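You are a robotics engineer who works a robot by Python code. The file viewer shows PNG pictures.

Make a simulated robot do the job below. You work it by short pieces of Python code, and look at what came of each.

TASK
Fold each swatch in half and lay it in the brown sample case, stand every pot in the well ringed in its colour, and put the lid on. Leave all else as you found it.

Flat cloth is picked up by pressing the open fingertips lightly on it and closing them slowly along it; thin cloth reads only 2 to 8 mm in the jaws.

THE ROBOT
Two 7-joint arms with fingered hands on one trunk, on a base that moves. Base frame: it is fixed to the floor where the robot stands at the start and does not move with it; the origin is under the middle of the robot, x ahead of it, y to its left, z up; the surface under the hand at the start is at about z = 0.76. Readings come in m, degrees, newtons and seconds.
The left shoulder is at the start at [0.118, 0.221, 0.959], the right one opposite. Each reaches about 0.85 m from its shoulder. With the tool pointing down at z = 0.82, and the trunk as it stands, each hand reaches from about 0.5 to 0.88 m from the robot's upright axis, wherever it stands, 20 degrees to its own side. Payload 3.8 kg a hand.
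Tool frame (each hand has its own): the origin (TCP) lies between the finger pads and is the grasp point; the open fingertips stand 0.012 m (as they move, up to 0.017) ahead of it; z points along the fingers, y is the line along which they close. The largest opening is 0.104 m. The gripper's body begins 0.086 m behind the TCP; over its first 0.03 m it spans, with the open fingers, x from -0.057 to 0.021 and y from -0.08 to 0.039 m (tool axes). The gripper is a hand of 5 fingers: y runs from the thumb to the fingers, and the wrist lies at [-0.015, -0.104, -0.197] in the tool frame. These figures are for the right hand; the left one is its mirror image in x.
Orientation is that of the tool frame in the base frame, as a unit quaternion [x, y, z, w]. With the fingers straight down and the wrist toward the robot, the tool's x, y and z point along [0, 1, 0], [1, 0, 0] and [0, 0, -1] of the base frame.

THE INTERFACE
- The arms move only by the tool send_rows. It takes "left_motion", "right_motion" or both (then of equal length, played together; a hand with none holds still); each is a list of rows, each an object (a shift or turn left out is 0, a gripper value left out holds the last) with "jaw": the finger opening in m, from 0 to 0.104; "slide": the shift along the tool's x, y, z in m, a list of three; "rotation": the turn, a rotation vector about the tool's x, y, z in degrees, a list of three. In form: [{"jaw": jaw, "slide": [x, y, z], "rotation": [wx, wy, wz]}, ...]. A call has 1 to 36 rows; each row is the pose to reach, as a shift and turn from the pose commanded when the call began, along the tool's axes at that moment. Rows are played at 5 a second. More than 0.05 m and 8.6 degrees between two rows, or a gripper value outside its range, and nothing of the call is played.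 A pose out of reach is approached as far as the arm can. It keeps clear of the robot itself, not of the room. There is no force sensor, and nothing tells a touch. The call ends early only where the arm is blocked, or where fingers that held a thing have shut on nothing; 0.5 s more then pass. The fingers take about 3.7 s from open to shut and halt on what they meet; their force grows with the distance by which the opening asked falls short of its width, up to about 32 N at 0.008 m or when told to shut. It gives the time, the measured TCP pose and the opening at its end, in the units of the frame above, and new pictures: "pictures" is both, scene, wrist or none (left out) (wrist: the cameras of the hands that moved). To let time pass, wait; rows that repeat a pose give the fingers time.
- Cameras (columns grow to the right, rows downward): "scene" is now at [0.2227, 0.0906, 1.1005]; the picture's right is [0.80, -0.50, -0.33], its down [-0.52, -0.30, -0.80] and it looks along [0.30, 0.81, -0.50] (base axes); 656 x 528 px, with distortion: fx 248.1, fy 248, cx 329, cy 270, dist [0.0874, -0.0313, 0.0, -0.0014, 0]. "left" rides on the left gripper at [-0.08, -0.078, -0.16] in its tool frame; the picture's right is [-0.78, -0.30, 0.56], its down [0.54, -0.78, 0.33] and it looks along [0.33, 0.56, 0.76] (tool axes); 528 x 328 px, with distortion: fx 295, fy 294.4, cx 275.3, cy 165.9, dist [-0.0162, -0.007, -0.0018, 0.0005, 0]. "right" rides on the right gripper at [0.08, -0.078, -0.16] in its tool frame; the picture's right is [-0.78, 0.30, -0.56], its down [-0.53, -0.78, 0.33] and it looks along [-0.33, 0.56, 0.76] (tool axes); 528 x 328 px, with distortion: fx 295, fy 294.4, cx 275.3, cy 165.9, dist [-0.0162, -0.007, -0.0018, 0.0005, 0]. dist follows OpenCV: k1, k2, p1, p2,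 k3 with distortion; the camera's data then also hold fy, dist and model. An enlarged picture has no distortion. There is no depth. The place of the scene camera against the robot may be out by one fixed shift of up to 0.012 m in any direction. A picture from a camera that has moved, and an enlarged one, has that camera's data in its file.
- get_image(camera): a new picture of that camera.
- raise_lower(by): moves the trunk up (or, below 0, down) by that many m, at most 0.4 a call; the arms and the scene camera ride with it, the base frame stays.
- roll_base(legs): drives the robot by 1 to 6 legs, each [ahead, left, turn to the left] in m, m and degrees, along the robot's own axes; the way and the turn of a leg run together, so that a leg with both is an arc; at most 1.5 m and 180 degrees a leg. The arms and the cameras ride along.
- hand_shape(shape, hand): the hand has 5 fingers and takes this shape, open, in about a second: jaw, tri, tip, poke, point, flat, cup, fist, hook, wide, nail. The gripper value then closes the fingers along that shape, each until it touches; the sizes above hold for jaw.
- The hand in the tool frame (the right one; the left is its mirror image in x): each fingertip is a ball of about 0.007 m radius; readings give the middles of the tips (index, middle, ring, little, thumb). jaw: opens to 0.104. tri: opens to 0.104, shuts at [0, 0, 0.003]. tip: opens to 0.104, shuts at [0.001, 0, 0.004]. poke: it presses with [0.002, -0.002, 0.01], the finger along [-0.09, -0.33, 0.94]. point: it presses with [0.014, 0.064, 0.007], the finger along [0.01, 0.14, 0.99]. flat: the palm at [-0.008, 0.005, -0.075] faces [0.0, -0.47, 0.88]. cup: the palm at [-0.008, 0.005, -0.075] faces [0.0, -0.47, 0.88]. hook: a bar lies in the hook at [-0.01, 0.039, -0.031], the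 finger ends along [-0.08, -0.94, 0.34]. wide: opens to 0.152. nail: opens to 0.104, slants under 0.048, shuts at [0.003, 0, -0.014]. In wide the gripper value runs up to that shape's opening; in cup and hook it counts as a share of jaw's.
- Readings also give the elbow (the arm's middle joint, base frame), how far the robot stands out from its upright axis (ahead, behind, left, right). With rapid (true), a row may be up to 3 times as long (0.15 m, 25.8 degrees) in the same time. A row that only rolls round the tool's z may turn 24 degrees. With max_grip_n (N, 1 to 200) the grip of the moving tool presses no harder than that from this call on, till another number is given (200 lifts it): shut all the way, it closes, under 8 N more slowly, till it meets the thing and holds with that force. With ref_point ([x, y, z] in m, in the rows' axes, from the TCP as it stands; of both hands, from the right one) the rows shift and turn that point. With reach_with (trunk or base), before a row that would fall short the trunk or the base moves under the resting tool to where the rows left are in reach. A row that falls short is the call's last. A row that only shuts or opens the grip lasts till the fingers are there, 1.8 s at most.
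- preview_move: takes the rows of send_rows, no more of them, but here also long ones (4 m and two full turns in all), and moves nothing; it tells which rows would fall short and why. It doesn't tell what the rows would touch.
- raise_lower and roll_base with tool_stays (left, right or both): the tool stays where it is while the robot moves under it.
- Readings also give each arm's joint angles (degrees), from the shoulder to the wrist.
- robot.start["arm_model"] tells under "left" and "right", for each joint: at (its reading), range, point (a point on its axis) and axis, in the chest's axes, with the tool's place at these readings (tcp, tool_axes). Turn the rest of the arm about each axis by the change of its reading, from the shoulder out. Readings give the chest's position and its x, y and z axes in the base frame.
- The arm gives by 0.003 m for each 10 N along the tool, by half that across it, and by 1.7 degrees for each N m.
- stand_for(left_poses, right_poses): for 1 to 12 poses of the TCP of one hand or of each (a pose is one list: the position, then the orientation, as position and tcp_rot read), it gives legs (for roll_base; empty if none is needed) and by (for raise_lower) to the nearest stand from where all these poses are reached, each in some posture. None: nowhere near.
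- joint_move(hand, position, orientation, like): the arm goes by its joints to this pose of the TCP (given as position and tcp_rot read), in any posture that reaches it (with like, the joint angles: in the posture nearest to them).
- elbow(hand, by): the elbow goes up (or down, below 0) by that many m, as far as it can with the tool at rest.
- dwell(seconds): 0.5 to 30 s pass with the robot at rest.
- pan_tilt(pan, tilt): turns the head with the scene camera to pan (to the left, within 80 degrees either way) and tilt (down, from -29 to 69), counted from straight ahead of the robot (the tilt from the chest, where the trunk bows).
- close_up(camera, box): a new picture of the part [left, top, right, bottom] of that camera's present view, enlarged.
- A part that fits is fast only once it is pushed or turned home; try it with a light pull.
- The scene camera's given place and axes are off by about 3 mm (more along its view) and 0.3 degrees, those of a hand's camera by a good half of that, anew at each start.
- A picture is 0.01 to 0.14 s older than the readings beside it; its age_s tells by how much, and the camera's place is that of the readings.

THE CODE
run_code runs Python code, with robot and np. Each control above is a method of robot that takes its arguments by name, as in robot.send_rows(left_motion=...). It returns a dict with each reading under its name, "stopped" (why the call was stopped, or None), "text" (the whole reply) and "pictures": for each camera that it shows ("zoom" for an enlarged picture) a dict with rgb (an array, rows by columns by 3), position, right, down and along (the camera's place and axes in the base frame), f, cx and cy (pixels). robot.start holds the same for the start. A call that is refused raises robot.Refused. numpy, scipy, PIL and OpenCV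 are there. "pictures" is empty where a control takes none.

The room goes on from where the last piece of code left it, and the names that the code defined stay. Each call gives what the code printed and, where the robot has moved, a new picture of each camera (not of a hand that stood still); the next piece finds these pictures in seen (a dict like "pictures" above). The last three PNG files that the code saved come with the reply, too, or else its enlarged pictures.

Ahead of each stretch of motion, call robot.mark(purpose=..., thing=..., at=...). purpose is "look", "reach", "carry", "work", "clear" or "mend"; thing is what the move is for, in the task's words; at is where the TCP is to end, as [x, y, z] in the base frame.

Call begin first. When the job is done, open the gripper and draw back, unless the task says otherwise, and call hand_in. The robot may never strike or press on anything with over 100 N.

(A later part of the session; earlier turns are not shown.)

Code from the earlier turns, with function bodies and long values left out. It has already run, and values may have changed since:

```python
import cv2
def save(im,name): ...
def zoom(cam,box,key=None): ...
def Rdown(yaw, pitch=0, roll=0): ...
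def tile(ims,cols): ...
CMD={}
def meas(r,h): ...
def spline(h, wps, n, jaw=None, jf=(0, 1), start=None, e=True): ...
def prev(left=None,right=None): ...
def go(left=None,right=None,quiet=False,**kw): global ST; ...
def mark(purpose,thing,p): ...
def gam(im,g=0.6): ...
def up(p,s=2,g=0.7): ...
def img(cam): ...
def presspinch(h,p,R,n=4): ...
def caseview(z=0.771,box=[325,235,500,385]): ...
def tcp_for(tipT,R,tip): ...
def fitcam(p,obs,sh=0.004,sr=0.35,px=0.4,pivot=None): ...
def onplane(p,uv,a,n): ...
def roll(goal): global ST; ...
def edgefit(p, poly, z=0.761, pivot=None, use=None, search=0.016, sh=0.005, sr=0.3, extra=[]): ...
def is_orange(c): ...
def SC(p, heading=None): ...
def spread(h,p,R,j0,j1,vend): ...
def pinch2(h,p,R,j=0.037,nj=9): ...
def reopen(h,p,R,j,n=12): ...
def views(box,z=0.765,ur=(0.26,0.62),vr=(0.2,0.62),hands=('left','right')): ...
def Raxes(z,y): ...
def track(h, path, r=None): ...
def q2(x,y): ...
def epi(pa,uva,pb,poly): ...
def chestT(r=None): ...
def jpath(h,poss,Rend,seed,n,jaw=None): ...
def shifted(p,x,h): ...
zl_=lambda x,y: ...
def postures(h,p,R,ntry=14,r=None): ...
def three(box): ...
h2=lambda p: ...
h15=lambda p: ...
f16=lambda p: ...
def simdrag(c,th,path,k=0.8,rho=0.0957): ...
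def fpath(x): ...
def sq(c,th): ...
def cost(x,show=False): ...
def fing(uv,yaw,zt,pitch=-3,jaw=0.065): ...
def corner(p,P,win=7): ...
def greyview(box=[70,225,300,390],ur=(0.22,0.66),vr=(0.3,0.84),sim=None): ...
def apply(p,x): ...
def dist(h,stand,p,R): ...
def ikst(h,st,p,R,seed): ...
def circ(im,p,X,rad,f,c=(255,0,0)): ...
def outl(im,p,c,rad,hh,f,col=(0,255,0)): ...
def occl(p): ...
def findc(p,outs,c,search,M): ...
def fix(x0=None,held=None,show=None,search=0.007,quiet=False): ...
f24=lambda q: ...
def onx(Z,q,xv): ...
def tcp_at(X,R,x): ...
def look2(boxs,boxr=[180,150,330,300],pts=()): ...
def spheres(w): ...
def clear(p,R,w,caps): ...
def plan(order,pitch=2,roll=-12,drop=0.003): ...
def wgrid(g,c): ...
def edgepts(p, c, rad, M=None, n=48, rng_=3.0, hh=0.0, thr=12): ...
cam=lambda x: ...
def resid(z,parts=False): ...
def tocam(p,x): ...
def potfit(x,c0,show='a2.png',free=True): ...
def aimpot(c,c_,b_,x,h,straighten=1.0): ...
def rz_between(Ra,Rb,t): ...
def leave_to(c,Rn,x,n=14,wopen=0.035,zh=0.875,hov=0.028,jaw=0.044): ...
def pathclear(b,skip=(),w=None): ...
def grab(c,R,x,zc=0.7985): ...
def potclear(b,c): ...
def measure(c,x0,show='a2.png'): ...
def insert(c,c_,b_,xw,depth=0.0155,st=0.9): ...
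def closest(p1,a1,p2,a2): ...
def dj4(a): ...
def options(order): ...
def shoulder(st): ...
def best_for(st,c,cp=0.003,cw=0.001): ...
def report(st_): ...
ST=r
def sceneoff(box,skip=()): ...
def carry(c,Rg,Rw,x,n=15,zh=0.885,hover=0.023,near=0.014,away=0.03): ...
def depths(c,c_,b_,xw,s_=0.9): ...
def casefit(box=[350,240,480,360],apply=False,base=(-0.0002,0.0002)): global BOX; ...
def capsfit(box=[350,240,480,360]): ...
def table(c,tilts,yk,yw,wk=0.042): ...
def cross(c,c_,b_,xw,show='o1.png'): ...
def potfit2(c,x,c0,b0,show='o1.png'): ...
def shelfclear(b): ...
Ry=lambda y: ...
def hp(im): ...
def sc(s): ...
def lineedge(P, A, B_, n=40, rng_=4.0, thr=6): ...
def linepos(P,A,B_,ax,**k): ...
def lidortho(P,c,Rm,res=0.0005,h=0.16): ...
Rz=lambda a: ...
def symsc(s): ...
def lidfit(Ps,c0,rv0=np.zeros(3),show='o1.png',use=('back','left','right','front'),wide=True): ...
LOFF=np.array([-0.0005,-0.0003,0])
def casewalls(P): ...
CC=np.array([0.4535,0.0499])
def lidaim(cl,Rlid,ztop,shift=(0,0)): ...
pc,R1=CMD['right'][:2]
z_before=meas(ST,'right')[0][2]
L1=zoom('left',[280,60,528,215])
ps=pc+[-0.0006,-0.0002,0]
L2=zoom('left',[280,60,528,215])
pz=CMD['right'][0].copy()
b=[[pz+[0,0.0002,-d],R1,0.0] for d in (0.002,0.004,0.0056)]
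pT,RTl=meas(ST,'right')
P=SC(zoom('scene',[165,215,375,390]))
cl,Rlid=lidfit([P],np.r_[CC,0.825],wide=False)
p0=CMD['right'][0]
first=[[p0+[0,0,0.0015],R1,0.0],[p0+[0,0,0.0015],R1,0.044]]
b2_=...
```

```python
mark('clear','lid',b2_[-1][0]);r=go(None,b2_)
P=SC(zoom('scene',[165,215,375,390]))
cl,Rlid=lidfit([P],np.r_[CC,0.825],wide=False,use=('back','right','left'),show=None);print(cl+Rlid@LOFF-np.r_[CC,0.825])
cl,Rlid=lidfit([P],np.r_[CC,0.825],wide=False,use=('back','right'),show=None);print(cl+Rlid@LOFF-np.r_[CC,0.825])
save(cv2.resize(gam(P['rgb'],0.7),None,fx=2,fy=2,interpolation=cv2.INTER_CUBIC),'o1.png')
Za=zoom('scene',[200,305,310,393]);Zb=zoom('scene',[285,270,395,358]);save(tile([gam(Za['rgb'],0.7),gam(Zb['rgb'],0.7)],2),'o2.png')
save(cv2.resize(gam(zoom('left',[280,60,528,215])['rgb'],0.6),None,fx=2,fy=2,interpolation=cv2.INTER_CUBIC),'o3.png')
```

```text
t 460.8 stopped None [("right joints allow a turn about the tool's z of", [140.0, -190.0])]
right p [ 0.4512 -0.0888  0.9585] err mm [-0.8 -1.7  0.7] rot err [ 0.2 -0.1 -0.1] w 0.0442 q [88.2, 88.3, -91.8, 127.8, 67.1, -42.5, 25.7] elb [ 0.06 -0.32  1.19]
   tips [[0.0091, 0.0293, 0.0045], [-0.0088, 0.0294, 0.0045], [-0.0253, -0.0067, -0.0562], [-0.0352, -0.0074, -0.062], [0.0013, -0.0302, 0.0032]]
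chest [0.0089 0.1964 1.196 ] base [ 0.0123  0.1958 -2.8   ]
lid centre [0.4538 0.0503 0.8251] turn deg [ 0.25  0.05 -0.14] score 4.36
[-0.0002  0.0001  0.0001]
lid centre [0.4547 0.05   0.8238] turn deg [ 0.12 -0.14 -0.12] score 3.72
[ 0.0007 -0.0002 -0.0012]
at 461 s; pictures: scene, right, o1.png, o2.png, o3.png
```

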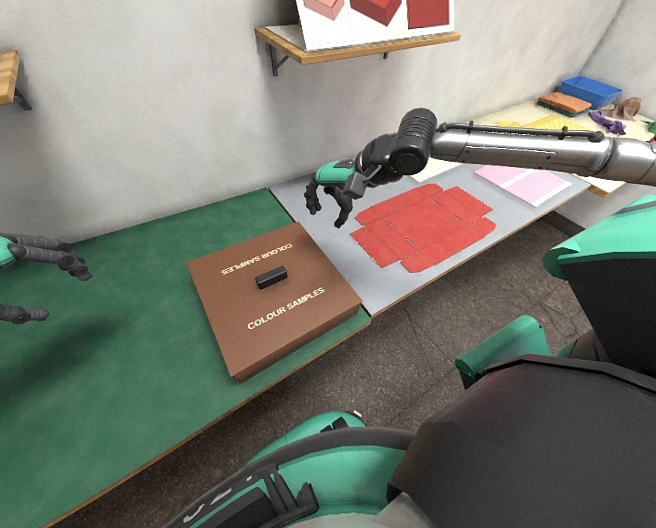

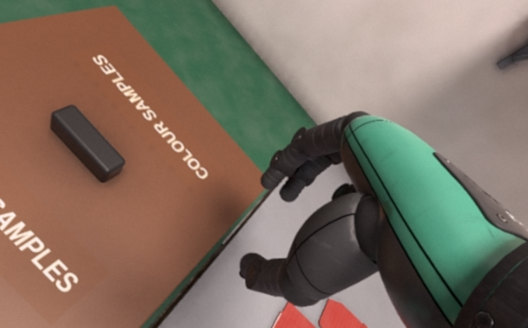

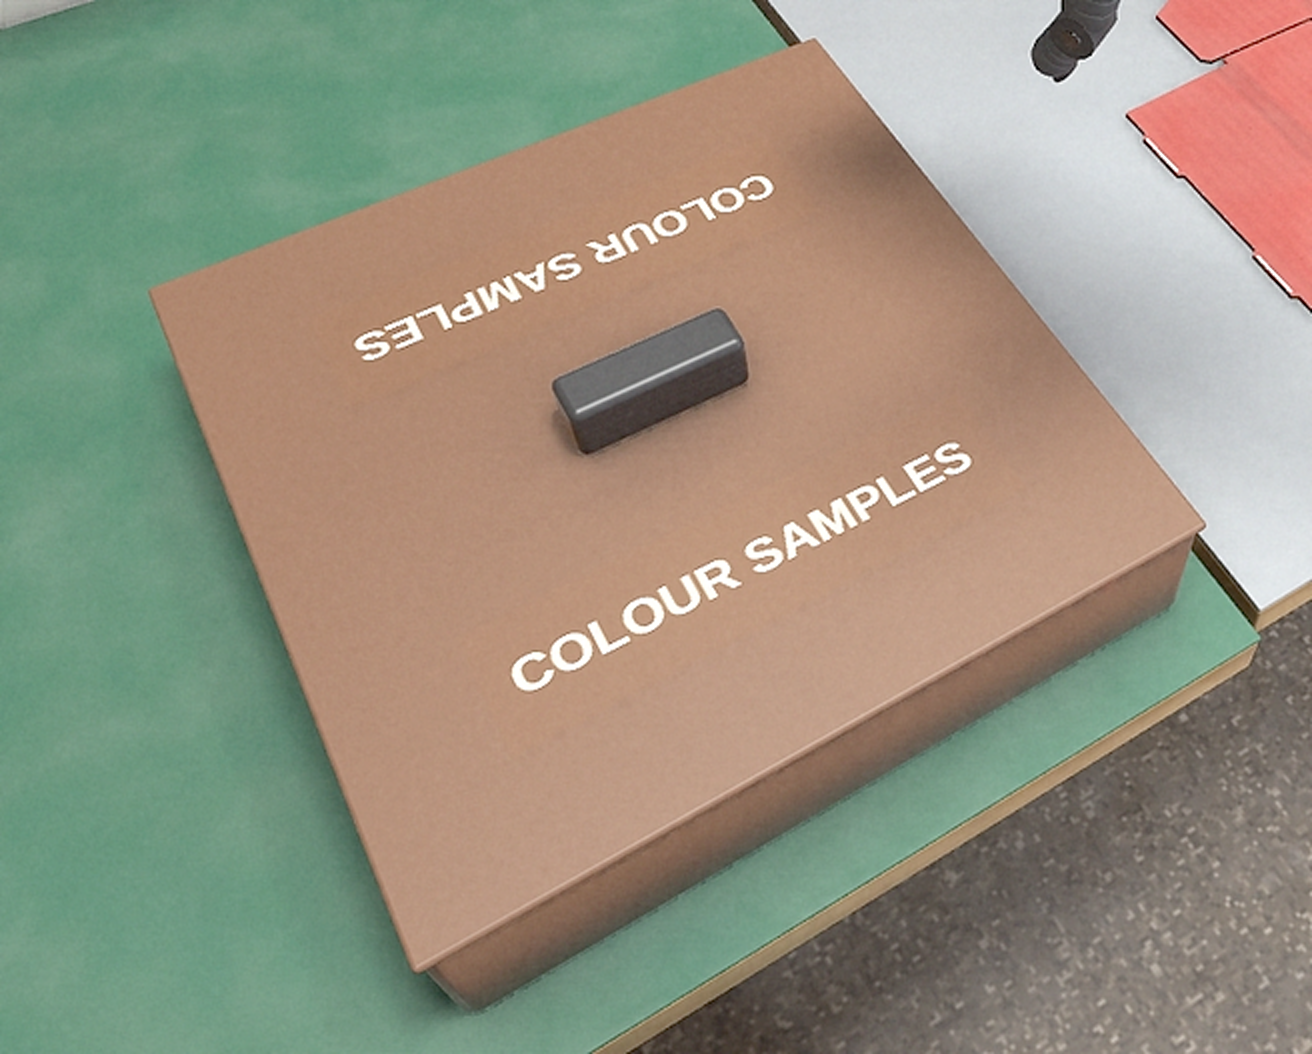

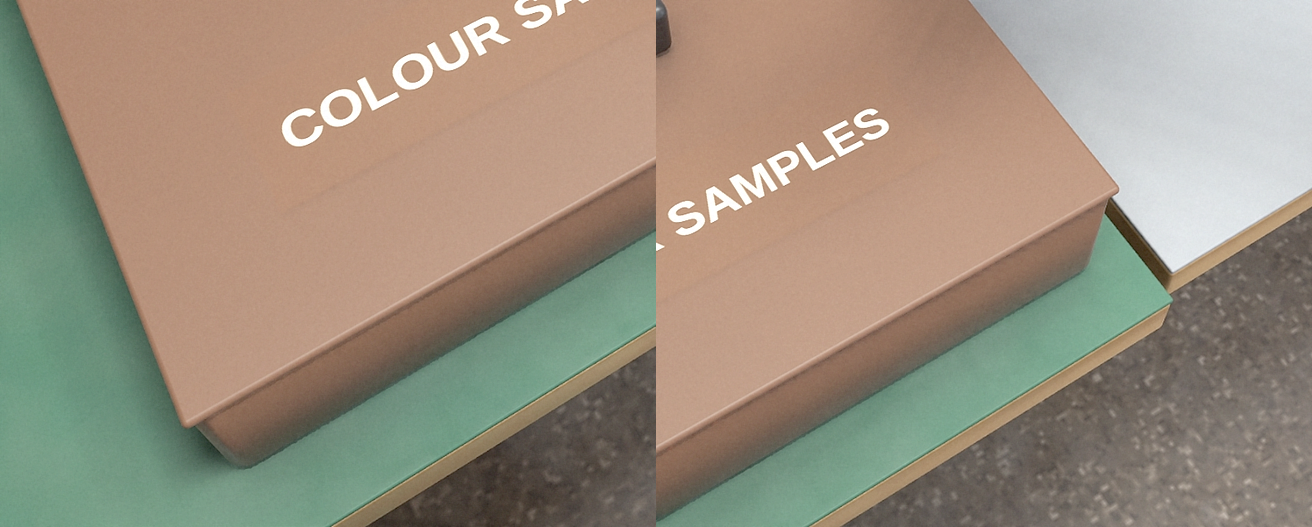

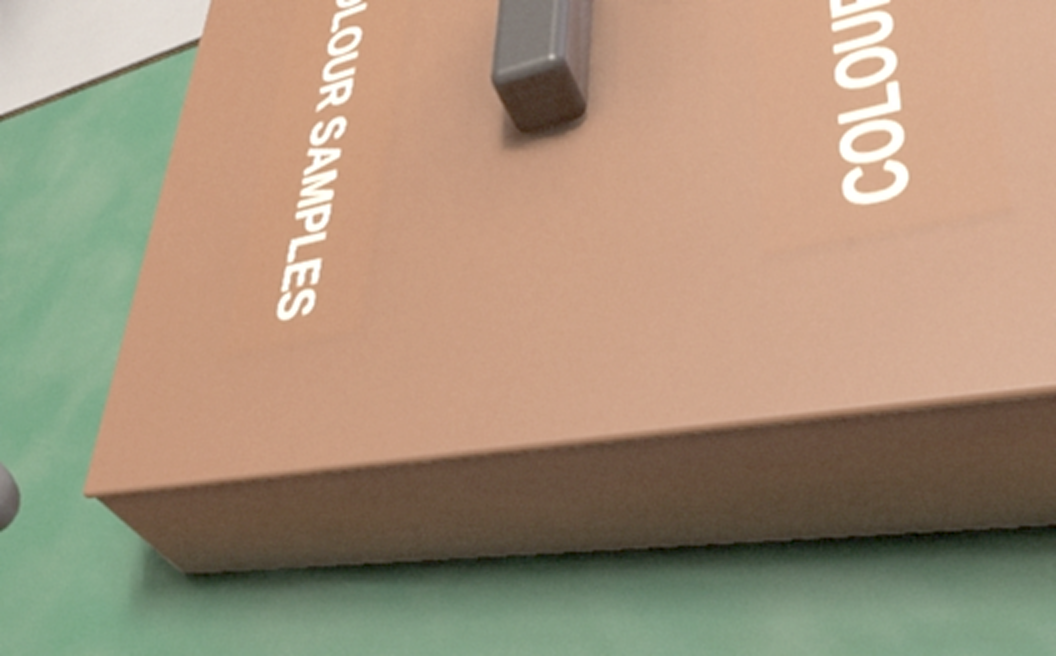

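Request:
hand_in()

```text
Handed in.
```

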